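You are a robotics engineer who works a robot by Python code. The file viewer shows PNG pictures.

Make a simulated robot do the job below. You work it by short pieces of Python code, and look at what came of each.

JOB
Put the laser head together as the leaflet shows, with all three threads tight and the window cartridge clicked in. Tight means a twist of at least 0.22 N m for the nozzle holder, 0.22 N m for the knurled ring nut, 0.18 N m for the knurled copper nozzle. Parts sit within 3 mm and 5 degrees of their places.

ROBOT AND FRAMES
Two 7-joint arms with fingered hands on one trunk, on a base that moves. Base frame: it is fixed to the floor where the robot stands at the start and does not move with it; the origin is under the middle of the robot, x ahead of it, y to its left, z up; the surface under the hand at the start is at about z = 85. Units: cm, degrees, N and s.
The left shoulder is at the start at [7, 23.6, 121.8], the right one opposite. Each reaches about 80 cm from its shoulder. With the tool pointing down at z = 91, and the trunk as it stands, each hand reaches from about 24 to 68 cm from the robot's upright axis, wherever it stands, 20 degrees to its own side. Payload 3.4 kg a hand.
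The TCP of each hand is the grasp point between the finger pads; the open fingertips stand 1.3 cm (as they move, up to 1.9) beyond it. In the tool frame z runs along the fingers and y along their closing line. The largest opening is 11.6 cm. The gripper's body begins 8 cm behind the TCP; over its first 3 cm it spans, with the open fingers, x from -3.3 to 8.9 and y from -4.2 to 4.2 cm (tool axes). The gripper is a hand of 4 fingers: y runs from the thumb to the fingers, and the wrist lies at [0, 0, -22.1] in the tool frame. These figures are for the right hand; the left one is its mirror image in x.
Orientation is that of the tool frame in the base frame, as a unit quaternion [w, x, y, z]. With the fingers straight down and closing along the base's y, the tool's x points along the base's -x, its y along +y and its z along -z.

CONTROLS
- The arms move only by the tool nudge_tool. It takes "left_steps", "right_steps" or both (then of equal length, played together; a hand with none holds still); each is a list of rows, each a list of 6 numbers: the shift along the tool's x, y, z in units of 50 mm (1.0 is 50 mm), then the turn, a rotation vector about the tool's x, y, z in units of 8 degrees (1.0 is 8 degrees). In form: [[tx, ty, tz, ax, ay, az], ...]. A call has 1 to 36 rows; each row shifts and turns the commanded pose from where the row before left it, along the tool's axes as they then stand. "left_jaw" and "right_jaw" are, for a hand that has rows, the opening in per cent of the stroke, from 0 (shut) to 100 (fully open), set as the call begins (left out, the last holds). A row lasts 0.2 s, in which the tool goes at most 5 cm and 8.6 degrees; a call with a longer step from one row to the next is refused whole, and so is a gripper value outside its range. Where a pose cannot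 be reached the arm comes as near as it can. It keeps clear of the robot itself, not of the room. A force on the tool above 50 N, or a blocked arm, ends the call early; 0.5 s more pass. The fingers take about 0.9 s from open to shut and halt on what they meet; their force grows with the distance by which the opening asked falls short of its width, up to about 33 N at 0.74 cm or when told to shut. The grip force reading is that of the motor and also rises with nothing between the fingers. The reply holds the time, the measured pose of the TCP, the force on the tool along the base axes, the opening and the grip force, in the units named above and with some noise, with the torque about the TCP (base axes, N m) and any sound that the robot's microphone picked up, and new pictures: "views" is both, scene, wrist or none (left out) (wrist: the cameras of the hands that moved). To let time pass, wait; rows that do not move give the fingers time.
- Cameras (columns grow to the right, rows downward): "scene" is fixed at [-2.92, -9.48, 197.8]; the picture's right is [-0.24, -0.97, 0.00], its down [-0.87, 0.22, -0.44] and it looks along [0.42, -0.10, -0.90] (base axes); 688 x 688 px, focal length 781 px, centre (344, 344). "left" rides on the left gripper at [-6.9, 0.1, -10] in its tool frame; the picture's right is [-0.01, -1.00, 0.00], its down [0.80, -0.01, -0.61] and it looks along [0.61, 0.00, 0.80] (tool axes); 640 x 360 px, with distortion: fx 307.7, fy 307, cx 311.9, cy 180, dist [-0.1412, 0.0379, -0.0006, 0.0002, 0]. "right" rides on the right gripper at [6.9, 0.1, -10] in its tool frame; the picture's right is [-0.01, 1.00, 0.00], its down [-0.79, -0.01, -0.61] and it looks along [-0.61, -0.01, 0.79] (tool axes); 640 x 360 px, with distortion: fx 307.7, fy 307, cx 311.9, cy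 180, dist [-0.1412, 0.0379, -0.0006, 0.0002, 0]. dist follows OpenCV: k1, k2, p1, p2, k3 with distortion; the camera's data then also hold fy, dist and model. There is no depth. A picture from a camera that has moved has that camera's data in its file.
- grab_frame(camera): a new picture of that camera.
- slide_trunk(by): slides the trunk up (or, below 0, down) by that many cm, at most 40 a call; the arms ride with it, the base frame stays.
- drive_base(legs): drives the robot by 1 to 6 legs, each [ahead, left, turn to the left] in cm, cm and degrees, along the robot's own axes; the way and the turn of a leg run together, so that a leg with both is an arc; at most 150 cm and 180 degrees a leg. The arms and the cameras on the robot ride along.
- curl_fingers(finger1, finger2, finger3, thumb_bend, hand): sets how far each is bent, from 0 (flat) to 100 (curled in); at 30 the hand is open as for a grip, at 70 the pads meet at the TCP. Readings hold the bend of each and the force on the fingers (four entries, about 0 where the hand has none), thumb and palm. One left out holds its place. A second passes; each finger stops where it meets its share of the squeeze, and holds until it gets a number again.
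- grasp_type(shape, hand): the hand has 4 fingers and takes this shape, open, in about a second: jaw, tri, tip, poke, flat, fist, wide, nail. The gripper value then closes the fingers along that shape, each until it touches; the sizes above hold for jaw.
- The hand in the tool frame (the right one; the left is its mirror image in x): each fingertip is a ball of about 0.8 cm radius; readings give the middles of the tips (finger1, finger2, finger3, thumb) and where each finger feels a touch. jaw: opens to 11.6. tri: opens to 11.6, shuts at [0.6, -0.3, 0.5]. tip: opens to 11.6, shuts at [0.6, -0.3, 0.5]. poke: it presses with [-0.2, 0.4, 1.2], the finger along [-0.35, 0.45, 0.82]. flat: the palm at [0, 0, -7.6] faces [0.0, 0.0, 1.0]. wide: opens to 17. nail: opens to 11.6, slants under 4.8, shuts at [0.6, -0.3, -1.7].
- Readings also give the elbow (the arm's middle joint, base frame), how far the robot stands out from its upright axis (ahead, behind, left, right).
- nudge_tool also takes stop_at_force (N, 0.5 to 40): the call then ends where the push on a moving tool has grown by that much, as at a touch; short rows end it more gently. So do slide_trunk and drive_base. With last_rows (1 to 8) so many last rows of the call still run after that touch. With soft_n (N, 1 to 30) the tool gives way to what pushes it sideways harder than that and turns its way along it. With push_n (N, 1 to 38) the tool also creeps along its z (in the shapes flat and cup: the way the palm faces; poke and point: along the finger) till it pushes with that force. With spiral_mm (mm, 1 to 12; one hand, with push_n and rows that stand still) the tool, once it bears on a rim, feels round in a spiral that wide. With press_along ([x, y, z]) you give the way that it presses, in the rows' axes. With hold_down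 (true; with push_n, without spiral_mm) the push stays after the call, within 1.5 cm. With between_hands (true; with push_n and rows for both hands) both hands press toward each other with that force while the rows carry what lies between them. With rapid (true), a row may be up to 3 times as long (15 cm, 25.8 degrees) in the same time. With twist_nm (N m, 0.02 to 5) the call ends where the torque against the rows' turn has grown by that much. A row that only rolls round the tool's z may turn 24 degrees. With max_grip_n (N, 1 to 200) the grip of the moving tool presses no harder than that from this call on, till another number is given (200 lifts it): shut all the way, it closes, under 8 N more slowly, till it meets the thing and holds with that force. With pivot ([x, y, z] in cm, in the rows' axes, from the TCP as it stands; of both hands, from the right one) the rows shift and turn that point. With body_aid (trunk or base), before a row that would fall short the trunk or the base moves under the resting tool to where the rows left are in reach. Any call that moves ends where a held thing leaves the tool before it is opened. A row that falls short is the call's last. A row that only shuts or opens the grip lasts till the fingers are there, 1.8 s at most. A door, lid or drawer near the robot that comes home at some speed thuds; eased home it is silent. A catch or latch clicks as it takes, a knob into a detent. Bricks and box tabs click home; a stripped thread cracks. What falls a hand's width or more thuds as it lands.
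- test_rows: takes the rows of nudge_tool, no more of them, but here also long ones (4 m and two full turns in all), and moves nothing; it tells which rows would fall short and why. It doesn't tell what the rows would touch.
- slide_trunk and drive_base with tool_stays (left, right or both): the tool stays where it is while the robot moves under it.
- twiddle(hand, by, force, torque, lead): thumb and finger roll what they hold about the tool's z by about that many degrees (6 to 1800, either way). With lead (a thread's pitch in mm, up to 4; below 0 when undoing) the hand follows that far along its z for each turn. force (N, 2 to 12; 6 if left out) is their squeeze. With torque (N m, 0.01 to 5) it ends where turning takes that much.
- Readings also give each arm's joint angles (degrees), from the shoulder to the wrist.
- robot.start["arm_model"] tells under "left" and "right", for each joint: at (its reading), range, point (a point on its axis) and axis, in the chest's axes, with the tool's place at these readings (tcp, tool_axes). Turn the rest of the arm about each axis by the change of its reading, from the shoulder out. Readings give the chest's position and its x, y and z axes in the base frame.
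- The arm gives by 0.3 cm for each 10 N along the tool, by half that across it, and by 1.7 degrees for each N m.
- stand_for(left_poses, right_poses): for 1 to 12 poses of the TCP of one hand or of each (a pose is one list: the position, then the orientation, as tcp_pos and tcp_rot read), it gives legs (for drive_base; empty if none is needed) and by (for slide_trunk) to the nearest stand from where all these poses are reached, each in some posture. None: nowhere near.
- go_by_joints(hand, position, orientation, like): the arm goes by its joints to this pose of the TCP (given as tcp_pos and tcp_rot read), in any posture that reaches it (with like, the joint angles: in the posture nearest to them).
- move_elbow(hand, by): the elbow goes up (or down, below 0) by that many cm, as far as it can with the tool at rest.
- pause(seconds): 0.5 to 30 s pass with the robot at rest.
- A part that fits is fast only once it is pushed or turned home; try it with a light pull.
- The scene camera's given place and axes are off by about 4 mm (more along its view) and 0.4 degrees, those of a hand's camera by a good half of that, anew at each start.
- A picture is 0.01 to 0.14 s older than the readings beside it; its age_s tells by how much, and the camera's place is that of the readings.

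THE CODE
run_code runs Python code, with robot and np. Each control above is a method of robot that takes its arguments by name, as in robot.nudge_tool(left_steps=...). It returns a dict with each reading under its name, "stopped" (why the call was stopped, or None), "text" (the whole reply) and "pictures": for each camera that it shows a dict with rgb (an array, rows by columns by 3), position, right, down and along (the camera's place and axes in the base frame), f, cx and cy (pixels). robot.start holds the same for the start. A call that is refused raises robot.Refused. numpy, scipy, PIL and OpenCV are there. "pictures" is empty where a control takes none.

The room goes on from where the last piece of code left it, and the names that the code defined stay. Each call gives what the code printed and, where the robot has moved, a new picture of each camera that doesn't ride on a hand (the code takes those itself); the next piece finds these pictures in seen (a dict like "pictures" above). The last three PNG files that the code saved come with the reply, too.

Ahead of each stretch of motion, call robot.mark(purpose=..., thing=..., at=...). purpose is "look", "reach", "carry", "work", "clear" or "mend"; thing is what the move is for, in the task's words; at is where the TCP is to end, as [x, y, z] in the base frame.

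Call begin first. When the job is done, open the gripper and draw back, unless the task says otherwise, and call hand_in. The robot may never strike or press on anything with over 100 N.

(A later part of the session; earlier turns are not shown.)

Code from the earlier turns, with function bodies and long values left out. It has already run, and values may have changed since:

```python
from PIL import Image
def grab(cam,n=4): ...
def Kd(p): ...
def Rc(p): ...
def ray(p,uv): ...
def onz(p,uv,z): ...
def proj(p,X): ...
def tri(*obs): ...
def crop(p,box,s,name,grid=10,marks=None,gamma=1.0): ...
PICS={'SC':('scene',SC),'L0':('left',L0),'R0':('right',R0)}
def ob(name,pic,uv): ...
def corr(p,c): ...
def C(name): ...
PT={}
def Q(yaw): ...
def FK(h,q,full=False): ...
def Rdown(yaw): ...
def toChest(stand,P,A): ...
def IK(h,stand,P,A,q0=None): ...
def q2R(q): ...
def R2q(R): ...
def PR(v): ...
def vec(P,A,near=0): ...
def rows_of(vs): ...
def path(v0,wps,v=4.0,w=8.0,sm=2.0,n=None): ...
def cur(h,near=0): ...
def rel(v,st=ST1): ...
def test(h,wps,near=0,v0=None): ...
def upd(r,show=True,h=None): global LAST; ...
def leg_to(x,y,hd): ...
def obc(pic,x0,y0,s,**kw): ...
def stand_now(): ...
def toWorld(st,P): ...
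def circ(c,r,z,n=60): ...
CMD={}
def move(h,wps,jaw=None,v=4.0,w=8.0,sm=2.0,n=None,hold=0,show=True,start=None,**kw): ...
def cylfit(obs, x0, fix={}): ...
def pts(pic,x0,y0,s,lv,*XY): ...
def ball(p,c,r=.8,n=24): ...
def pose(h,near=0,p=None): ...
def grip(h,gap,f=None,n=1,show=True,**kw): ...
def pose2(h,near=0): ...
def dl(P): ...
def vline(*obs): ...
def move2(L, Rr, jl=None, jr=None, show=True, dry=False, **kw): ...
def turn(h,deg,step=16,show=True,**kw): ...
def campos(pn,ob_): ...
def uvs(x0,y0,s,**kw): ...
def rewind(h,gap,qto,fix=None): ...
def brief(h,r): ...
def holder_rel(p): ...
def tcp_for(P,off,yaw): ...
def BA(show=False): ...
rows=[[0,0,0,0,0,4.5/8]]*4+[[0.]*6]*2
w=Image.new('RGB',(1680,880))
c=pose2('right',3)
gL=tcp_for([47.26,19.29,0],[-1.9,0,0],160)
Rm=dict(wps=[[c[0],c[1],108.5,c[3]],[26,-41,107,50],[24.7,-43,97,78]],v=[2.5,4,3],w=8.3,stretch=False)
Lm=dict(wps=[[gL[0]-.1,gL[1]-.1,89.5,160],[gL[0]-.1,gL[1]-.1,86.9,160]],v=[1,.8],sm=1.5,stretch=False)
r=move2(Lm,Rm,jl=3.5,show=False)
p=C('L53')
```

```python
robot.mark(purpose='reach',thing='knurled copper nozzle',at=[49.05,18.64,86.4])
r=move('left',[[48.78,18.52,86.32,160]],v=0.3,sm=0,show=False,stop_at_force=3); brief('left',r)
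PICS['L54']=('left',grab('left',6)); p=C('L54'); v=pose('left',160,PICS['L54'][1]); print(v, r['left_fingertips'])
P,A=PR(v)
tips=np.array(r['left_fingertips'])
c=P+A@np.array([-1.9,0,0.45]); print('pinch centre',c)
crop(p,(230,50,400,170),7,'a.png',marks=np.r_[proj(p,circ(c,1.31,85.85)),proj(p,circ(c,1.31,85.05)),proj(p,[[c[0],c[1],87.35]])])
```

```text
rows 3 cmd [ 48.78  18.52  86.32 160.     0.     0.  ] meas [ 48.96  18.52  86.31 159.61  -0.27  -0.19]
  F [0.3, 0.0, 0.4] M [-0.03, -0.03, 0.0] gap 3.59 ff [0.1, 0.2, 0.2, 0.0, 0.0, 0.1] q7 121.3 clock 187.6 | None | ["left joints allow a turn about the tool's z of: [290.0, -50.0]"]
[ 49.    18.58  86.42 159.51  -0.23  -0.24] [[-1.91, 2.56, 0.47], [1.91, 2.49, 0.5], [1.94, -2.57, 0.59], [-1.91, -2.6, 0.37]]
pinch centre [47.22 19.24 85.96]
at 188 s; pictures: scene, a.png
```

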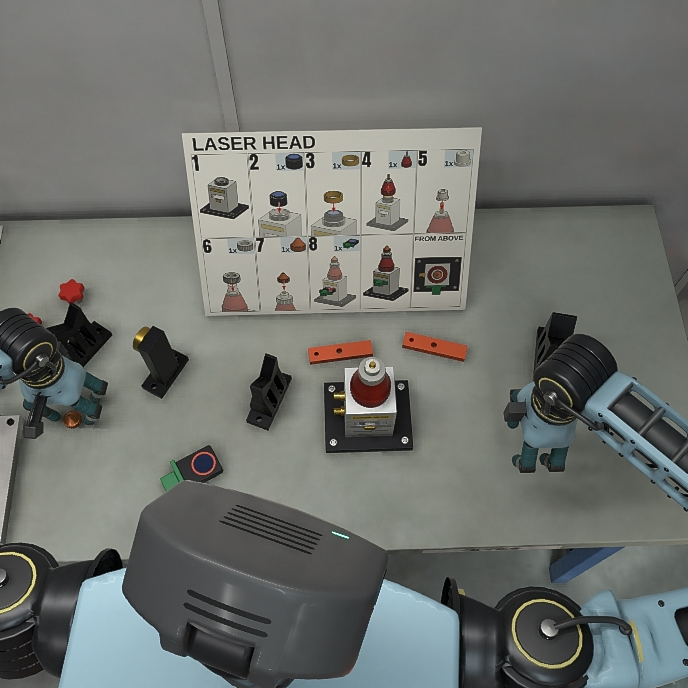

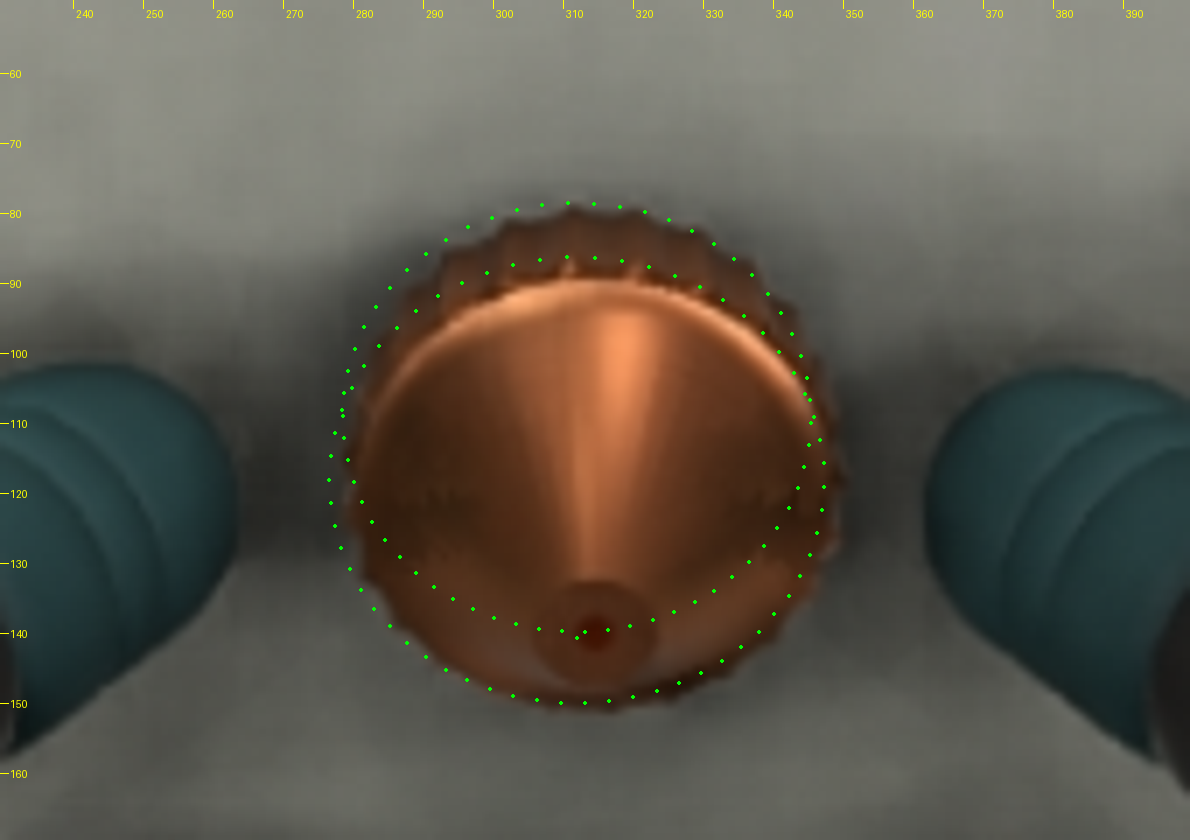

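```python
r=robot.nudge_tool(left_steps=[[0,0,0.1/5,0,0,0]]+[[0.]*6]*5,left_jaw=1.6/11.6*100,max_grip_n=7); upd(r,True,'left')
CMD['left'][2]-=0.1
PICS['L55']=('left',grab('left',6)); p=C('L55'); v=pose('left',160,PICS['L55'][1]); print(v)
P,A=PR(v)
c=P+A@np.array([-1.9,0,0.45]); print('pinch centre',c)
crop(p,(220,50,410,230),6,'a.png',marks=np.r_[proj(p,circ(c,1.31,85.85)),proj(p,circ(c,1.31,85.05)),proj(p,[[c[0],c[1],87.35]])])
```

```text
clock: 189.5
left_tcp_pos: [49.0, 18.56, 86.27]
left_tcp_rot: [0.002, 0.984, -0.177, 0.002]
left_ft_force: [0.3, -0.2, 1.8]
left_mean force: [0.08, -0.15, 1.12]
left_moment: [-0.01, 0.0, 0.01]
left_finger_gap: 2.06
left_grip_force: 7.4
left_shape: tri
left_bend: [63.0, 71.0, 70.0, 62.0]
left_finger forces: [7.4, 0.0, 0.0, 0.0, 6.8, 0.0]
left_fingertips: [[-1.9, 1.97, 0.44], [1.9, 0.74, 0.08], [1.92, -0.89, 0.08], [-1.89, -1.74, 0.42]]
left_touch: [[-1.83, 1.37, 0.64], -, -, [-1.87, -1.24, 0.46]]
left_joint angles: [69.6, 79.4, -92.0, 110.2, -101.7, 70.4, 121.1]
left_elbow: [28.88, 39.55, 119.23]
left joints allow a turn about the tool's z of: [290.0, -50.0]
robot x, y, heading: [-0.88, -3.58, -18.8]
stops so far: 1
[ 49.04  18.62  86.38 159.51  -0.23  -0.19]
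pinch centre [47.26 19.28 85.92]
at 190 s; pictures: scene, a.png
```

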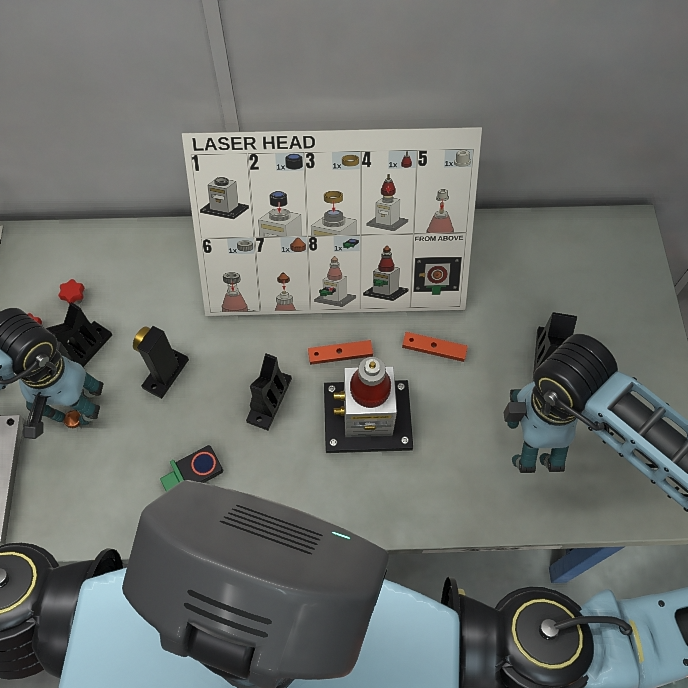

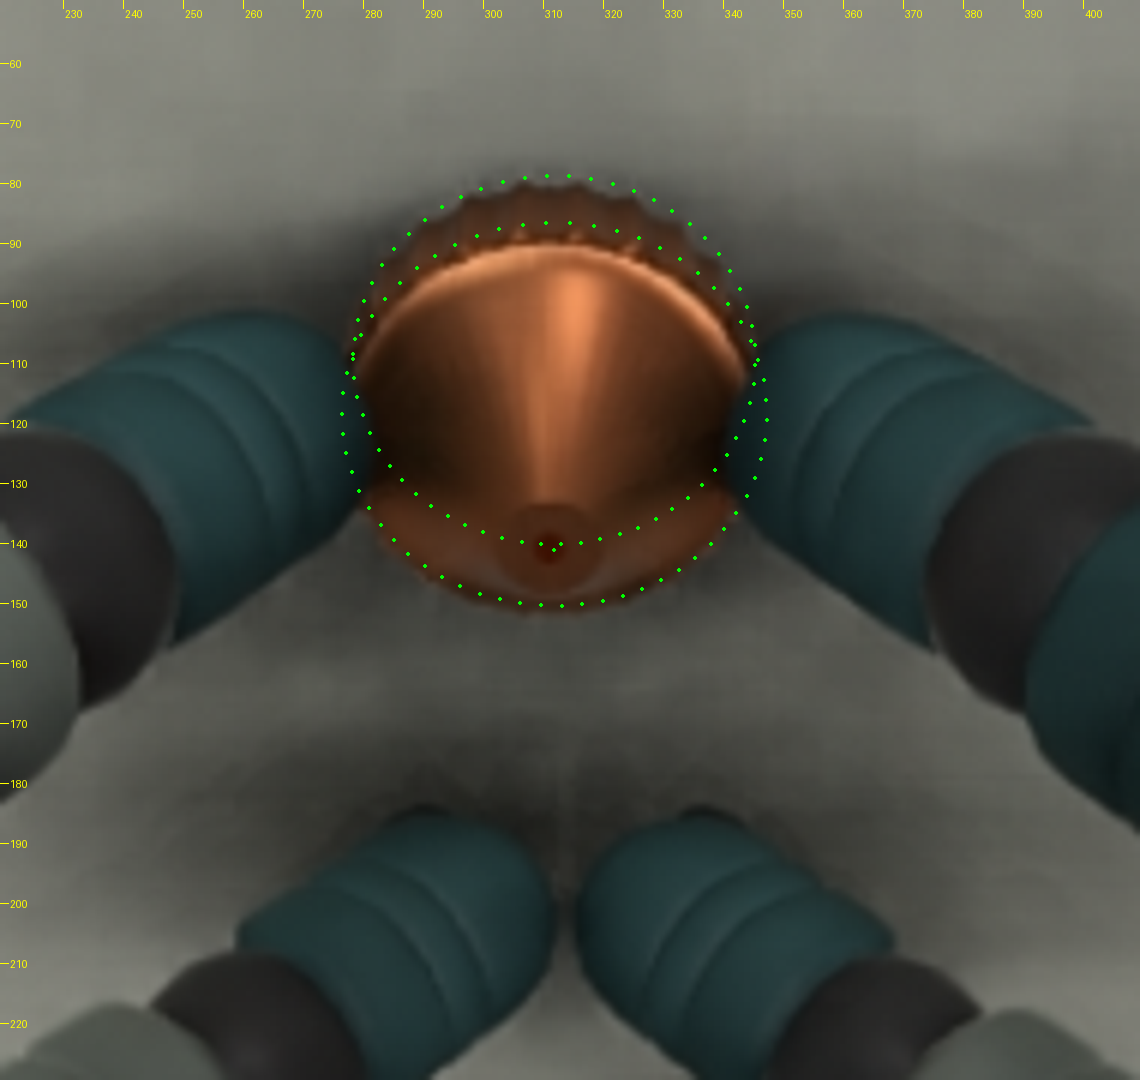

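```python
AX=np.array([37.05,-24.09,0]); OFF=np.array([-1.9,0.08,0])
T=tcp_for([AX[0],AX[1],107.2],OFF,150); print(T)
wps=[[48.8,18.5,88.5,160],[47.6,16.5,101,159],[44,1,108.5,156],[39.2,-22.5,108.5,150.5],[T[0],T[1],107.2,150]]
print(test('left',wps,v0=CMD['left']))
robot.mark(purpose='carry',thing='knurled copper nozzle',at=[float(T[0]),float(T[1]),105.8])
r=move('left',wps,v=[0.8,3,3.5,3.5,1.2],sm=2.5,hold=1,show=True)
PICS['L56']=('left',grab('left',6)); PICS['R56']=('right',grab('right',6)); PICS['S56']=('scene',grab('scene',6))
print(pose('left',150,PICS['L56'][1]))
Image.fromarray(PICS['L56'][1]['rgb']).resize((1280,720),Image.BICUBIC).save('a.png')
Image.fromarray(PICS['R56'][1]['rgb']).resize((1280,720),Image.BICUBIC).save('b.png')
```

```text
[ 38.74 -24.97 107.2 ]
every row is in reach
left fingertips at the last pose, as now bent (base frame): [[35.9, -25.3, 106.9], [39.8, -26.3, 107.3], [40.6, -24.8, 107.3], [37.8, -22.1, 106.9]]
clock: 195.1
left_tcp_pos: [38.54, -24.74, 107.29]
left_tcp_rot: [-0.001, 0.965, -0.261, 0.005]
left_ft_force: [0.7, -0.5, -1.0]
left_moment: [-0.03, 0.01, -0.02]
left_finger_gap: 2.02
left_grip_force: 7.1
left_shape: tri
left_bend: [63.0, 71.0, 70.0, 63.0]
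left_finger forces: [6.1, 0.0, 0.0, 0.1, 6.1, 0.1]
left_fingertips: [[-1.9, 1.97, 0.44], [1.9, 0.74, 0.08], [1.92, -0.89, 0.08], [-1.89, -1.74, 0.42]]
left_touch: [[-1.84, 1.32, 0.44], -, -, [-1.84, -1.19, 0.36]]
left_joint angles: [96.6, 1.0, -83.2, 77.8, -85.4, 98.0, 155.9]
left_elbow: [38.46, 5.66, 125.14]
left joints allow a turn about the tool's z of: [320.0, -20.0]
robot x, y, heading: [-0.88, -3.58, -18.8]
stops so far: 1
rows 25 cmd [ 38.74 -24.97 107.2  150.     0.     0.  ] meas [ 38.54 -24.74 107.29 149.73  -0.04  -0.58]
[ 38.39 -24.72 107.52 149.76  -0.14  -0.37]
at 195 s; pictures: scene, a.png, b.png
```

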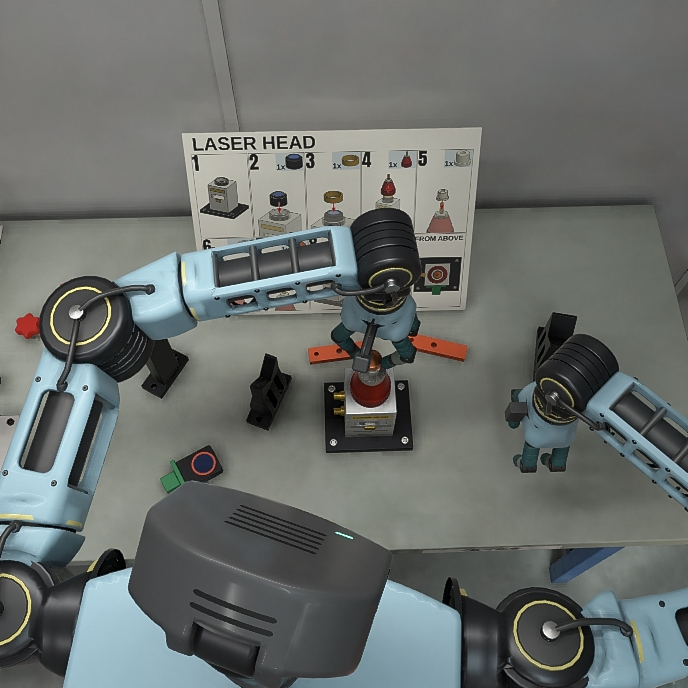

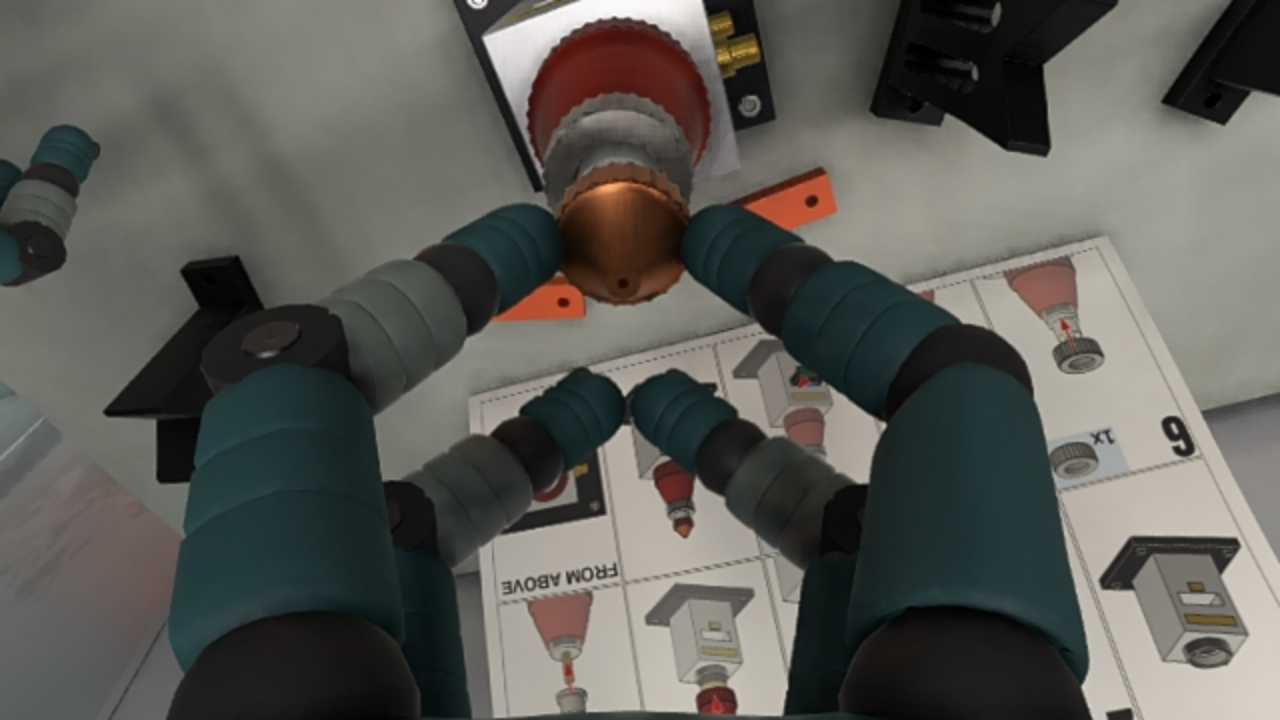

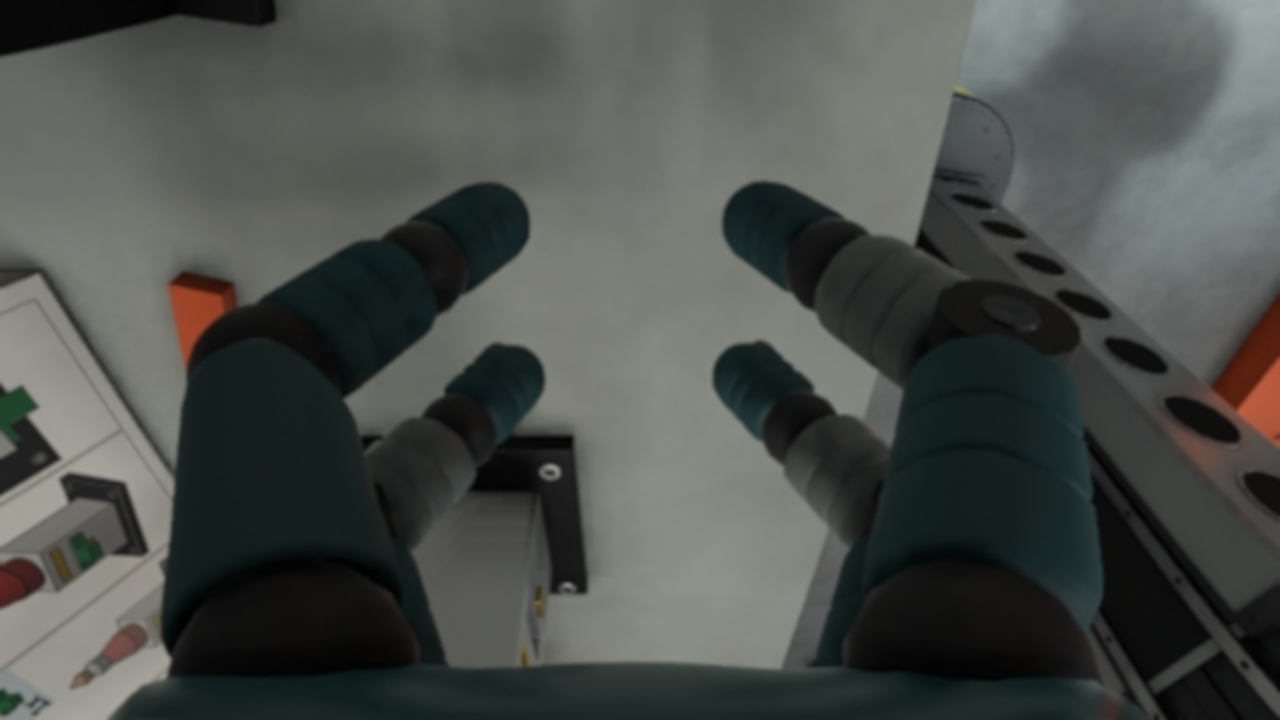

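```python
p=C('L56'); v=pose('left',150,PICS['L56'][1]); P,A=PR(v)
c=P+A@np.array([-1.9,0.08,1.33]); print('nozzle bottom centre',c)
mk=np.r_[proj(p,circ(c,1.31,c[2])),proj(p,circ(c,1.31,c[2]+.8)),proj(p,[[c[0],c[1],c[2]+2.3]]),proj(p,circ(AX,1.8,102.85)),proj(p,circ(AX,1.8,101.45)),proj(p,circ(AX,2.8,96.2)),proj(p,[PT[k] for k in('NL','NR','FL','FR')])]
crop(p,(230,0,390,160),8,'a.png',marks=mk,gamma=.8)
crop(p,(230,0,390,160),8,'b.png',gamma=.8)
crop(C('S56'),(340,330,405,410),14,'c.png',marks=np.r_[proj(C('S56'),circ(c,1.31,c[2],30)),proj(C('S56'),circ(AX,1.8,102.85,30))])
```

```text
nozzle bottom centre [ 36.71 -23.83 106.17]
at 195 s; pictures: a.png, b.png, c.png
```

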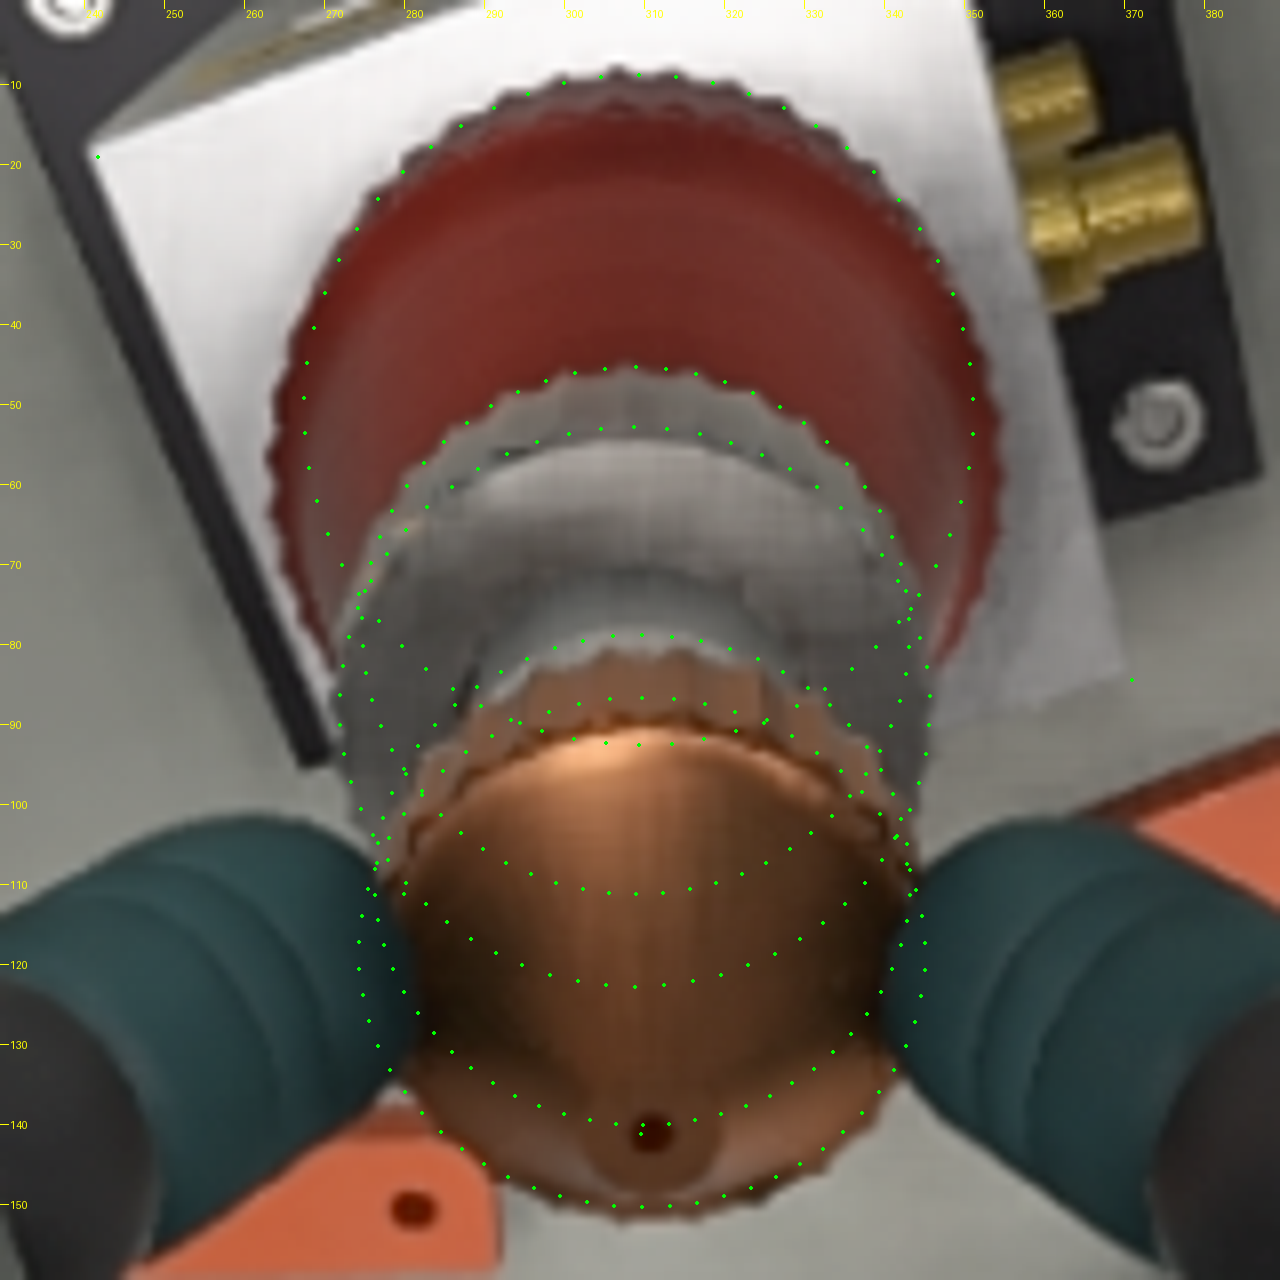

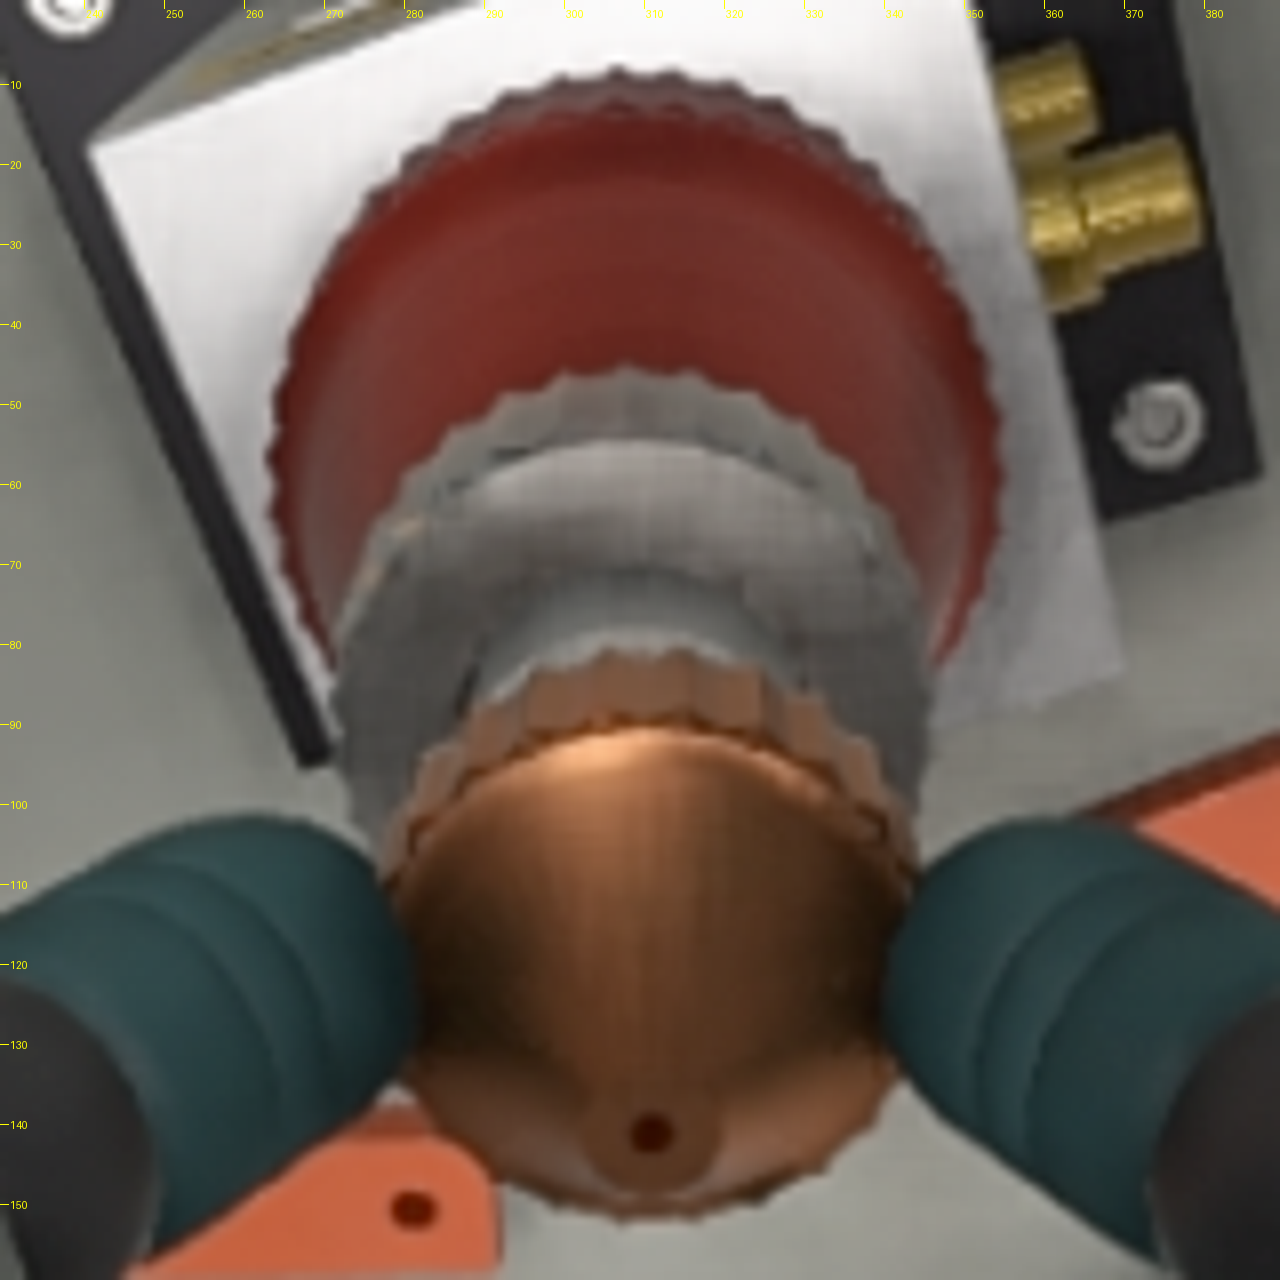

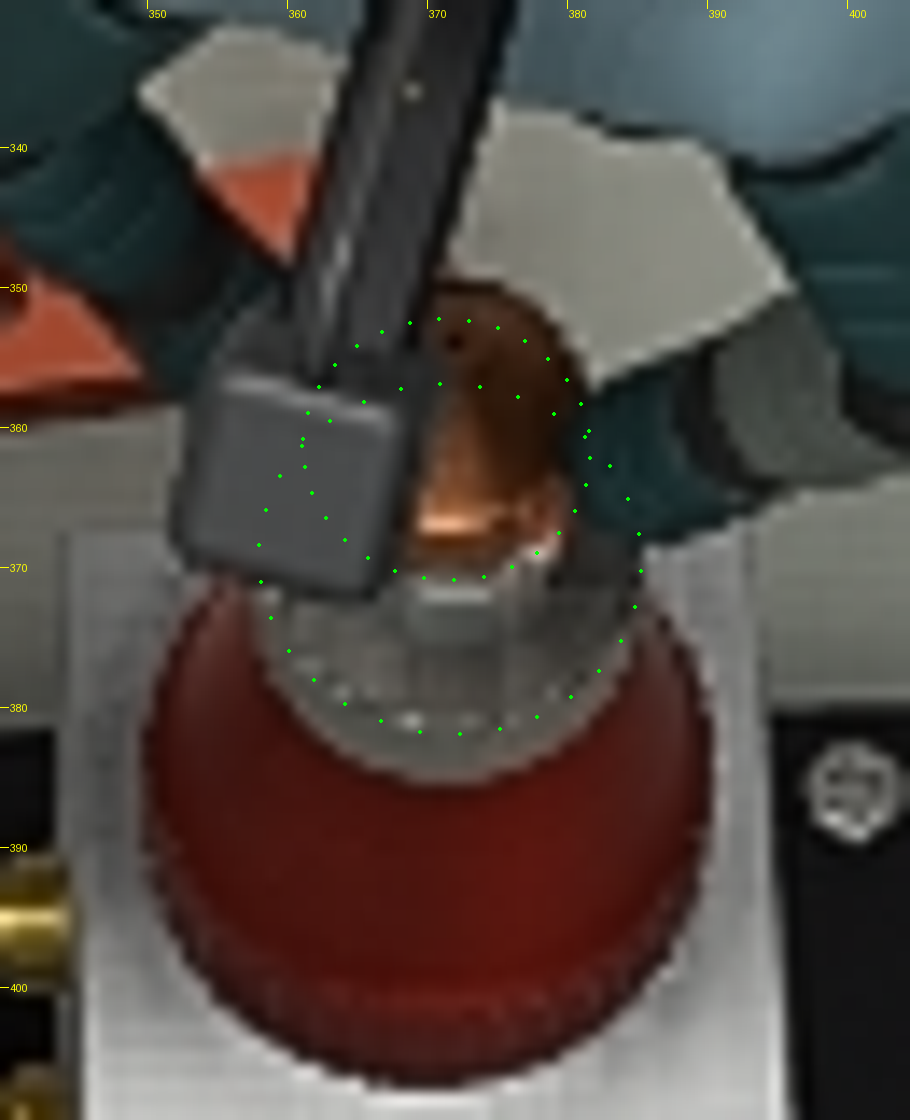

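```python
OFF=np.array([-1.85,0.02,1.33])
r=move('left',[[38.98,-25.22,106.05,150]],v=0.45,sm=0.5,hold=1,show=False); brief('left',r)
def nozchk(name):
    PICS[name]=('left',grab('left',6)); p=C(name); v=pose('left',150,PICS[name][1]); P,A=PR(v)
    c=P+A@OFF; print('pose',v,'nozzle bottom centre',c)
    mk=np.r_[proj(p,circ(c,1.31,c[2])),proj(p,circ(c,1.31,c[2]+.8)),proj(p,[[c[0],c[1],c[2]+2.3]]),proj(p,circ(AX,1.8,102.85)),proj(p,circ(AX,1.8,101.45)),proj(p,circ(AX,2.8,96.2)),proj(p,[PT[k] for k in('NL','NR','FL','FR')])]
    crop(p,(230,0,390,160),8,'a.png',marks=mk,gamma=.8)
nozchk('L57')
```

```text
rows 5 cmd [ 38.98 -25.22 106.05 150.     0.     0.  ] meas [ 38.86 -24.87 106.33 149.73  -0.04  -0.58]
  F [0.1, -0.5, -0.6] M [0.02, 0.0, 0.01] gap 2.02 ff [6.0, 0.0, 0.0, 0.0, 6.0, 0.1] q7 155.3 clock 196.3 | None | ["left joints allow a turn about the tool's z of: [320.0, -20.0]"]
pose [ 38.73 -25.06 106.39 149.67  -0.11  -0.31] nozzle bottom centre [ 37.13 -24.15 105.05]
at 196 s; pictures: scene, a.png
```

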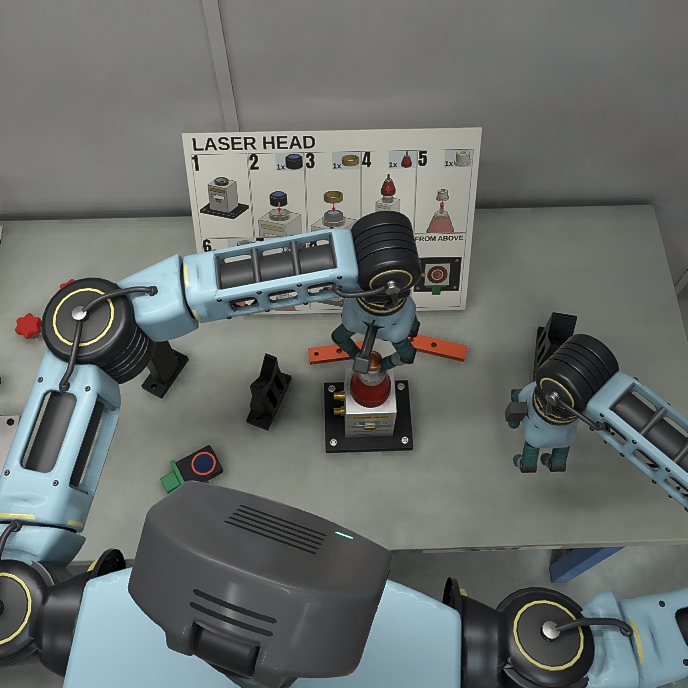

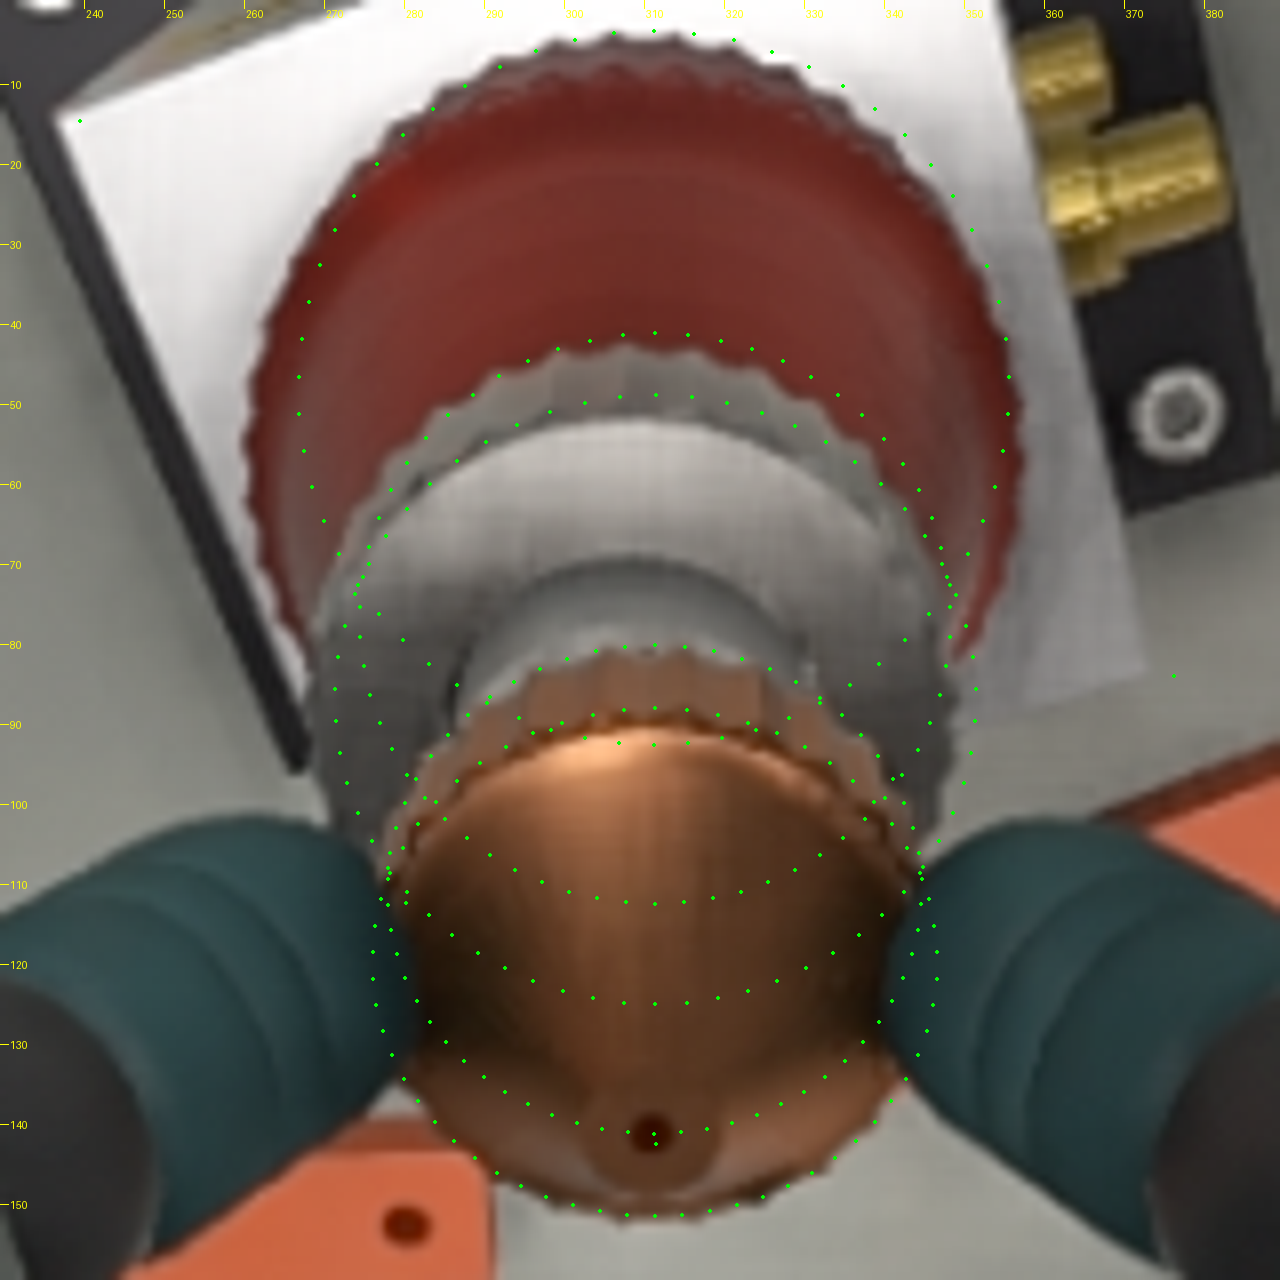

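```python
r=move('left',[[38.92,-25.31,105.85,150],[38.92,-25.31,105.0,150]],v=0.15,sm=0,show=False,stop_at_force=2.5); brief('left',r)
print(r['left_fingertips'],r['left_touch'])
nozchk('L58')
```

```text
rows 8 cmd [ 38.68 -25.08 105.93 149.73  -0.04  -0.58] meas [ 38.68 -25.08 105.93 149.73  -0.04  -0.58]
  F [-1.5, 0.2, -0.7] M [0.0, -0.03, -0.04] gap 2.02 ff [6.1, 0.0, 0.1, 0.0, 6.4, 0.1] q7 155.5 clock 197.6 | stopped in row 4 (left hand): the force on the tool changed by as much as was asked; the commanded pose now lies on the row's line, as far along as the tool got | ["left joints allow a turn about the tool's z of: [320.0, -20.0]"]
[[-1.9, 1.97, 0.44], [1.9, 0.74, 0.08], [1.92, -0.89, 0.08], [-1.89, -1.74, 0.42]] [[-1.82, 1.33, 0.41], None, None, [-1.95, -1.21, 0.43]]
pose [ 38.63 -24.97 105.95 149.66  -0.08  -0.41] nozzle bottom centre [ 37.03 -24.05 104.6 ]
at 198 s; pictures: scene, a.png
```

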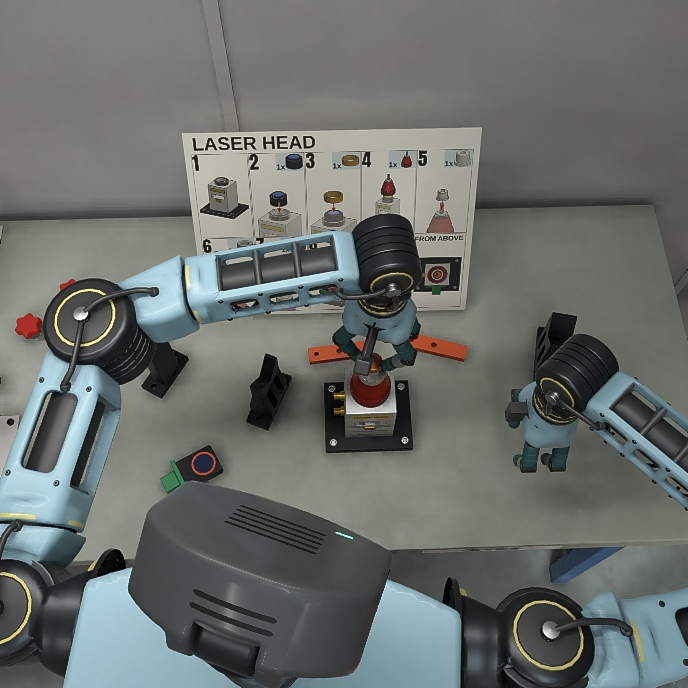

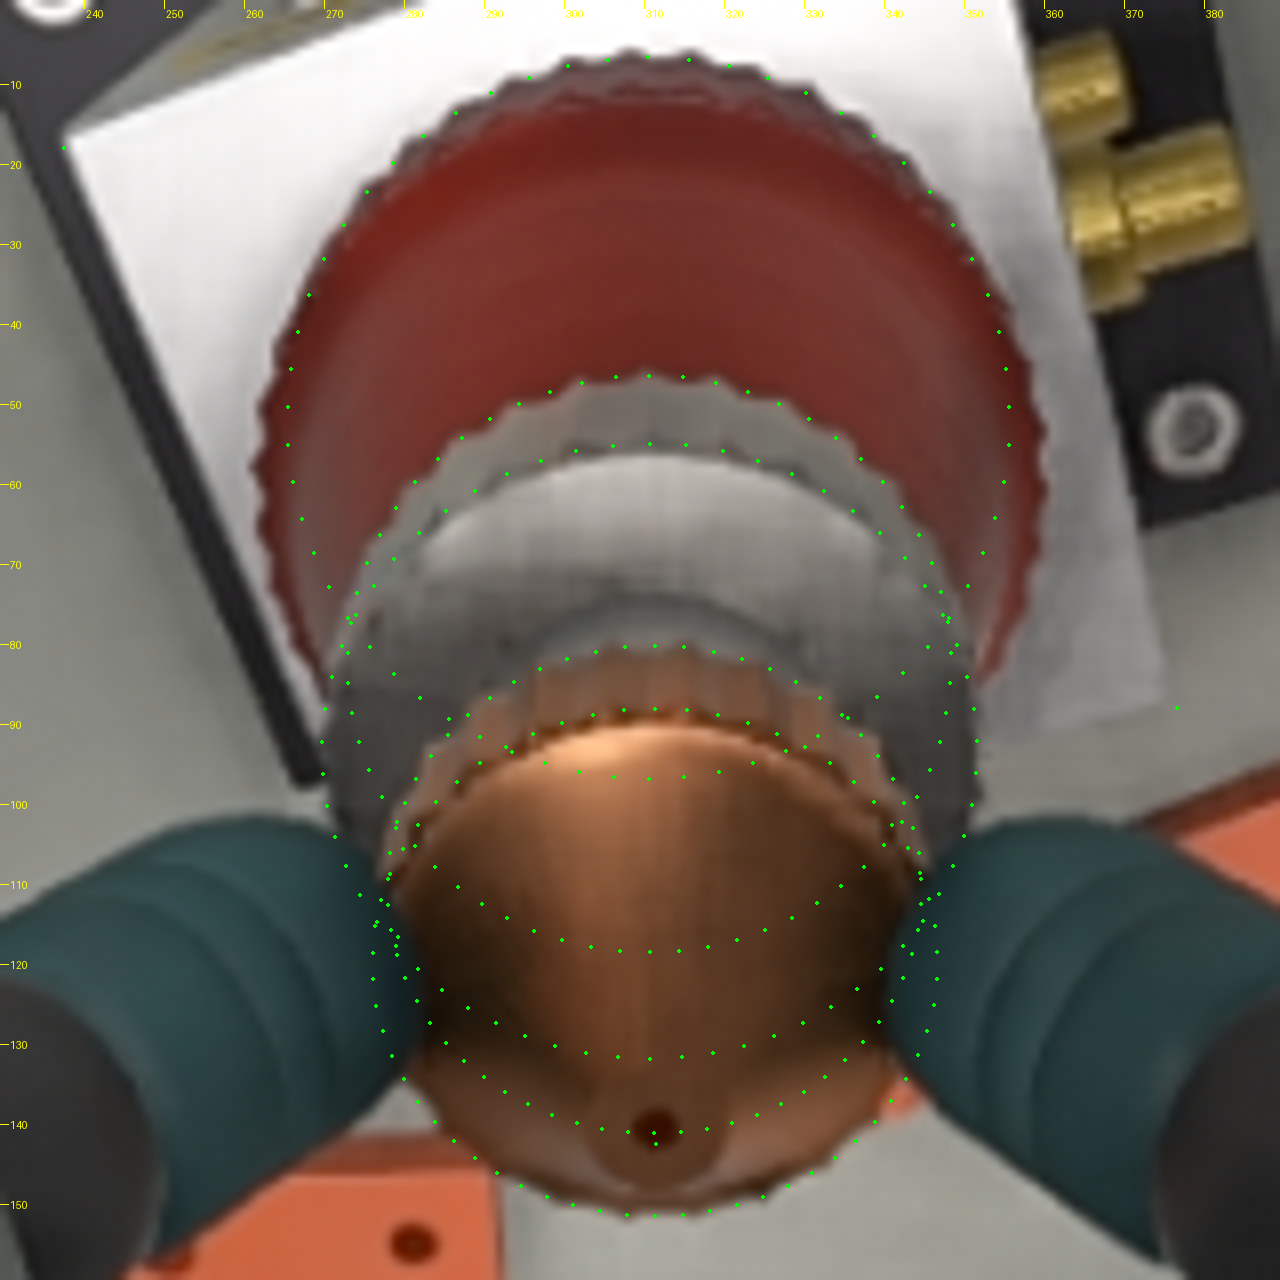

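```python
robot.mark(purpose='work',thing='knurled copper nozzle',at=[37.05,-24.09,105.5])
P,A=PR(CMD['left'])
first=[float(x) for x in np.r_[A.T@np.array([-0.12,0.13,0])/5,0,0,0]]
PIV=[-1.86,0.03,0.0]
rows=[first,[0.]*6]+[[0,0,0,0,0,12/8]]*10
try:
    r=robot.nudge_tool(left_steps=rows,pivot=PIV,push_n=2.5,twist_nm=0.15); upd(r,True,'left')
    CMD['left']=cur('left',30); print(CMD['left'])
    nozchk('L59')
except robot.Refused as e:
    print('refused',e)
```

```text
refused row 3 steps farther than a row can; nothing moved
at 198 s; pictures: scene
```

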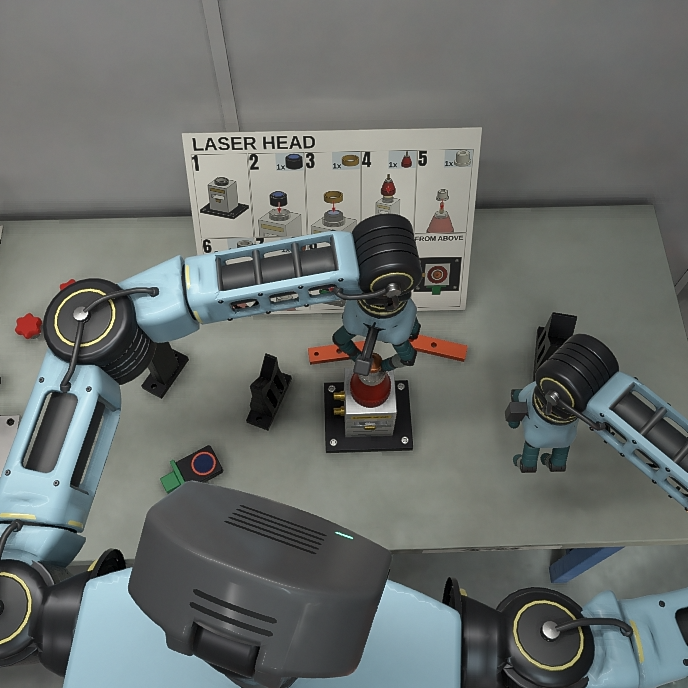

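```python
rows=[first,[0.]*6]+[[0,0,0,0,0,8.5/8]]*14
r=robot.nudge_tool(left_steps=rows,pivot=PIV,push_n=2.5,twist_nm=0.2); upd(r,True,'left')
CMD['left']=cur('left',30); print(CMD['left'])
nozchk('L59')
```

```text
clock: 201.3
left_tcp_pos: [35.5, -25.07, 105.82]
left_tcp_rot: [0.003, -0.264, 0.964, -0.002]
left_ft_force: [0.2, -1.0, 1.7]
left_moment: [0.0, -0.01, -0.01]
left_finger_gap: 2.05
left_grip_force: 7.4
left_shape: tri
left_bend: [63.0, 71.0, 70.0, 62.0]
left_finger forces: [6.2, 0.0, 0.0, 0.0, 7.5, 0.1]
left_fingertips: [[-1.88, 1.84, 0.45], [1.9, 0.74, 0.08], [1.92, -0.89, 0.08], [-1.89, -1.74, 0.42]]
left_touch: [[-1.72, 1.23, 0.4], -, -, [-1.92, -1.28, 0.45]]
left_joint angles: [94.4, 0.2, -83.1, 82.9, -87.0, 97.3, 42.6]
left_elbow: [38.66, 4.99, 124.22]
left joints allow a turn about the tool's z of: [210.0, -130.0]
robot x, y, heading: [-0.88, -3.58, -18.8]
stops so far: 1
[ 35.5  -25.07 105.82  30.63  -0.13  -0.39]
pose [ 35.48 -25.03 105.89  30.71  -0.09  -0.46] nozzle bottom centre [ 37.07 -24.07 104.57]
at 201 s; pictures: scene, a.png
```

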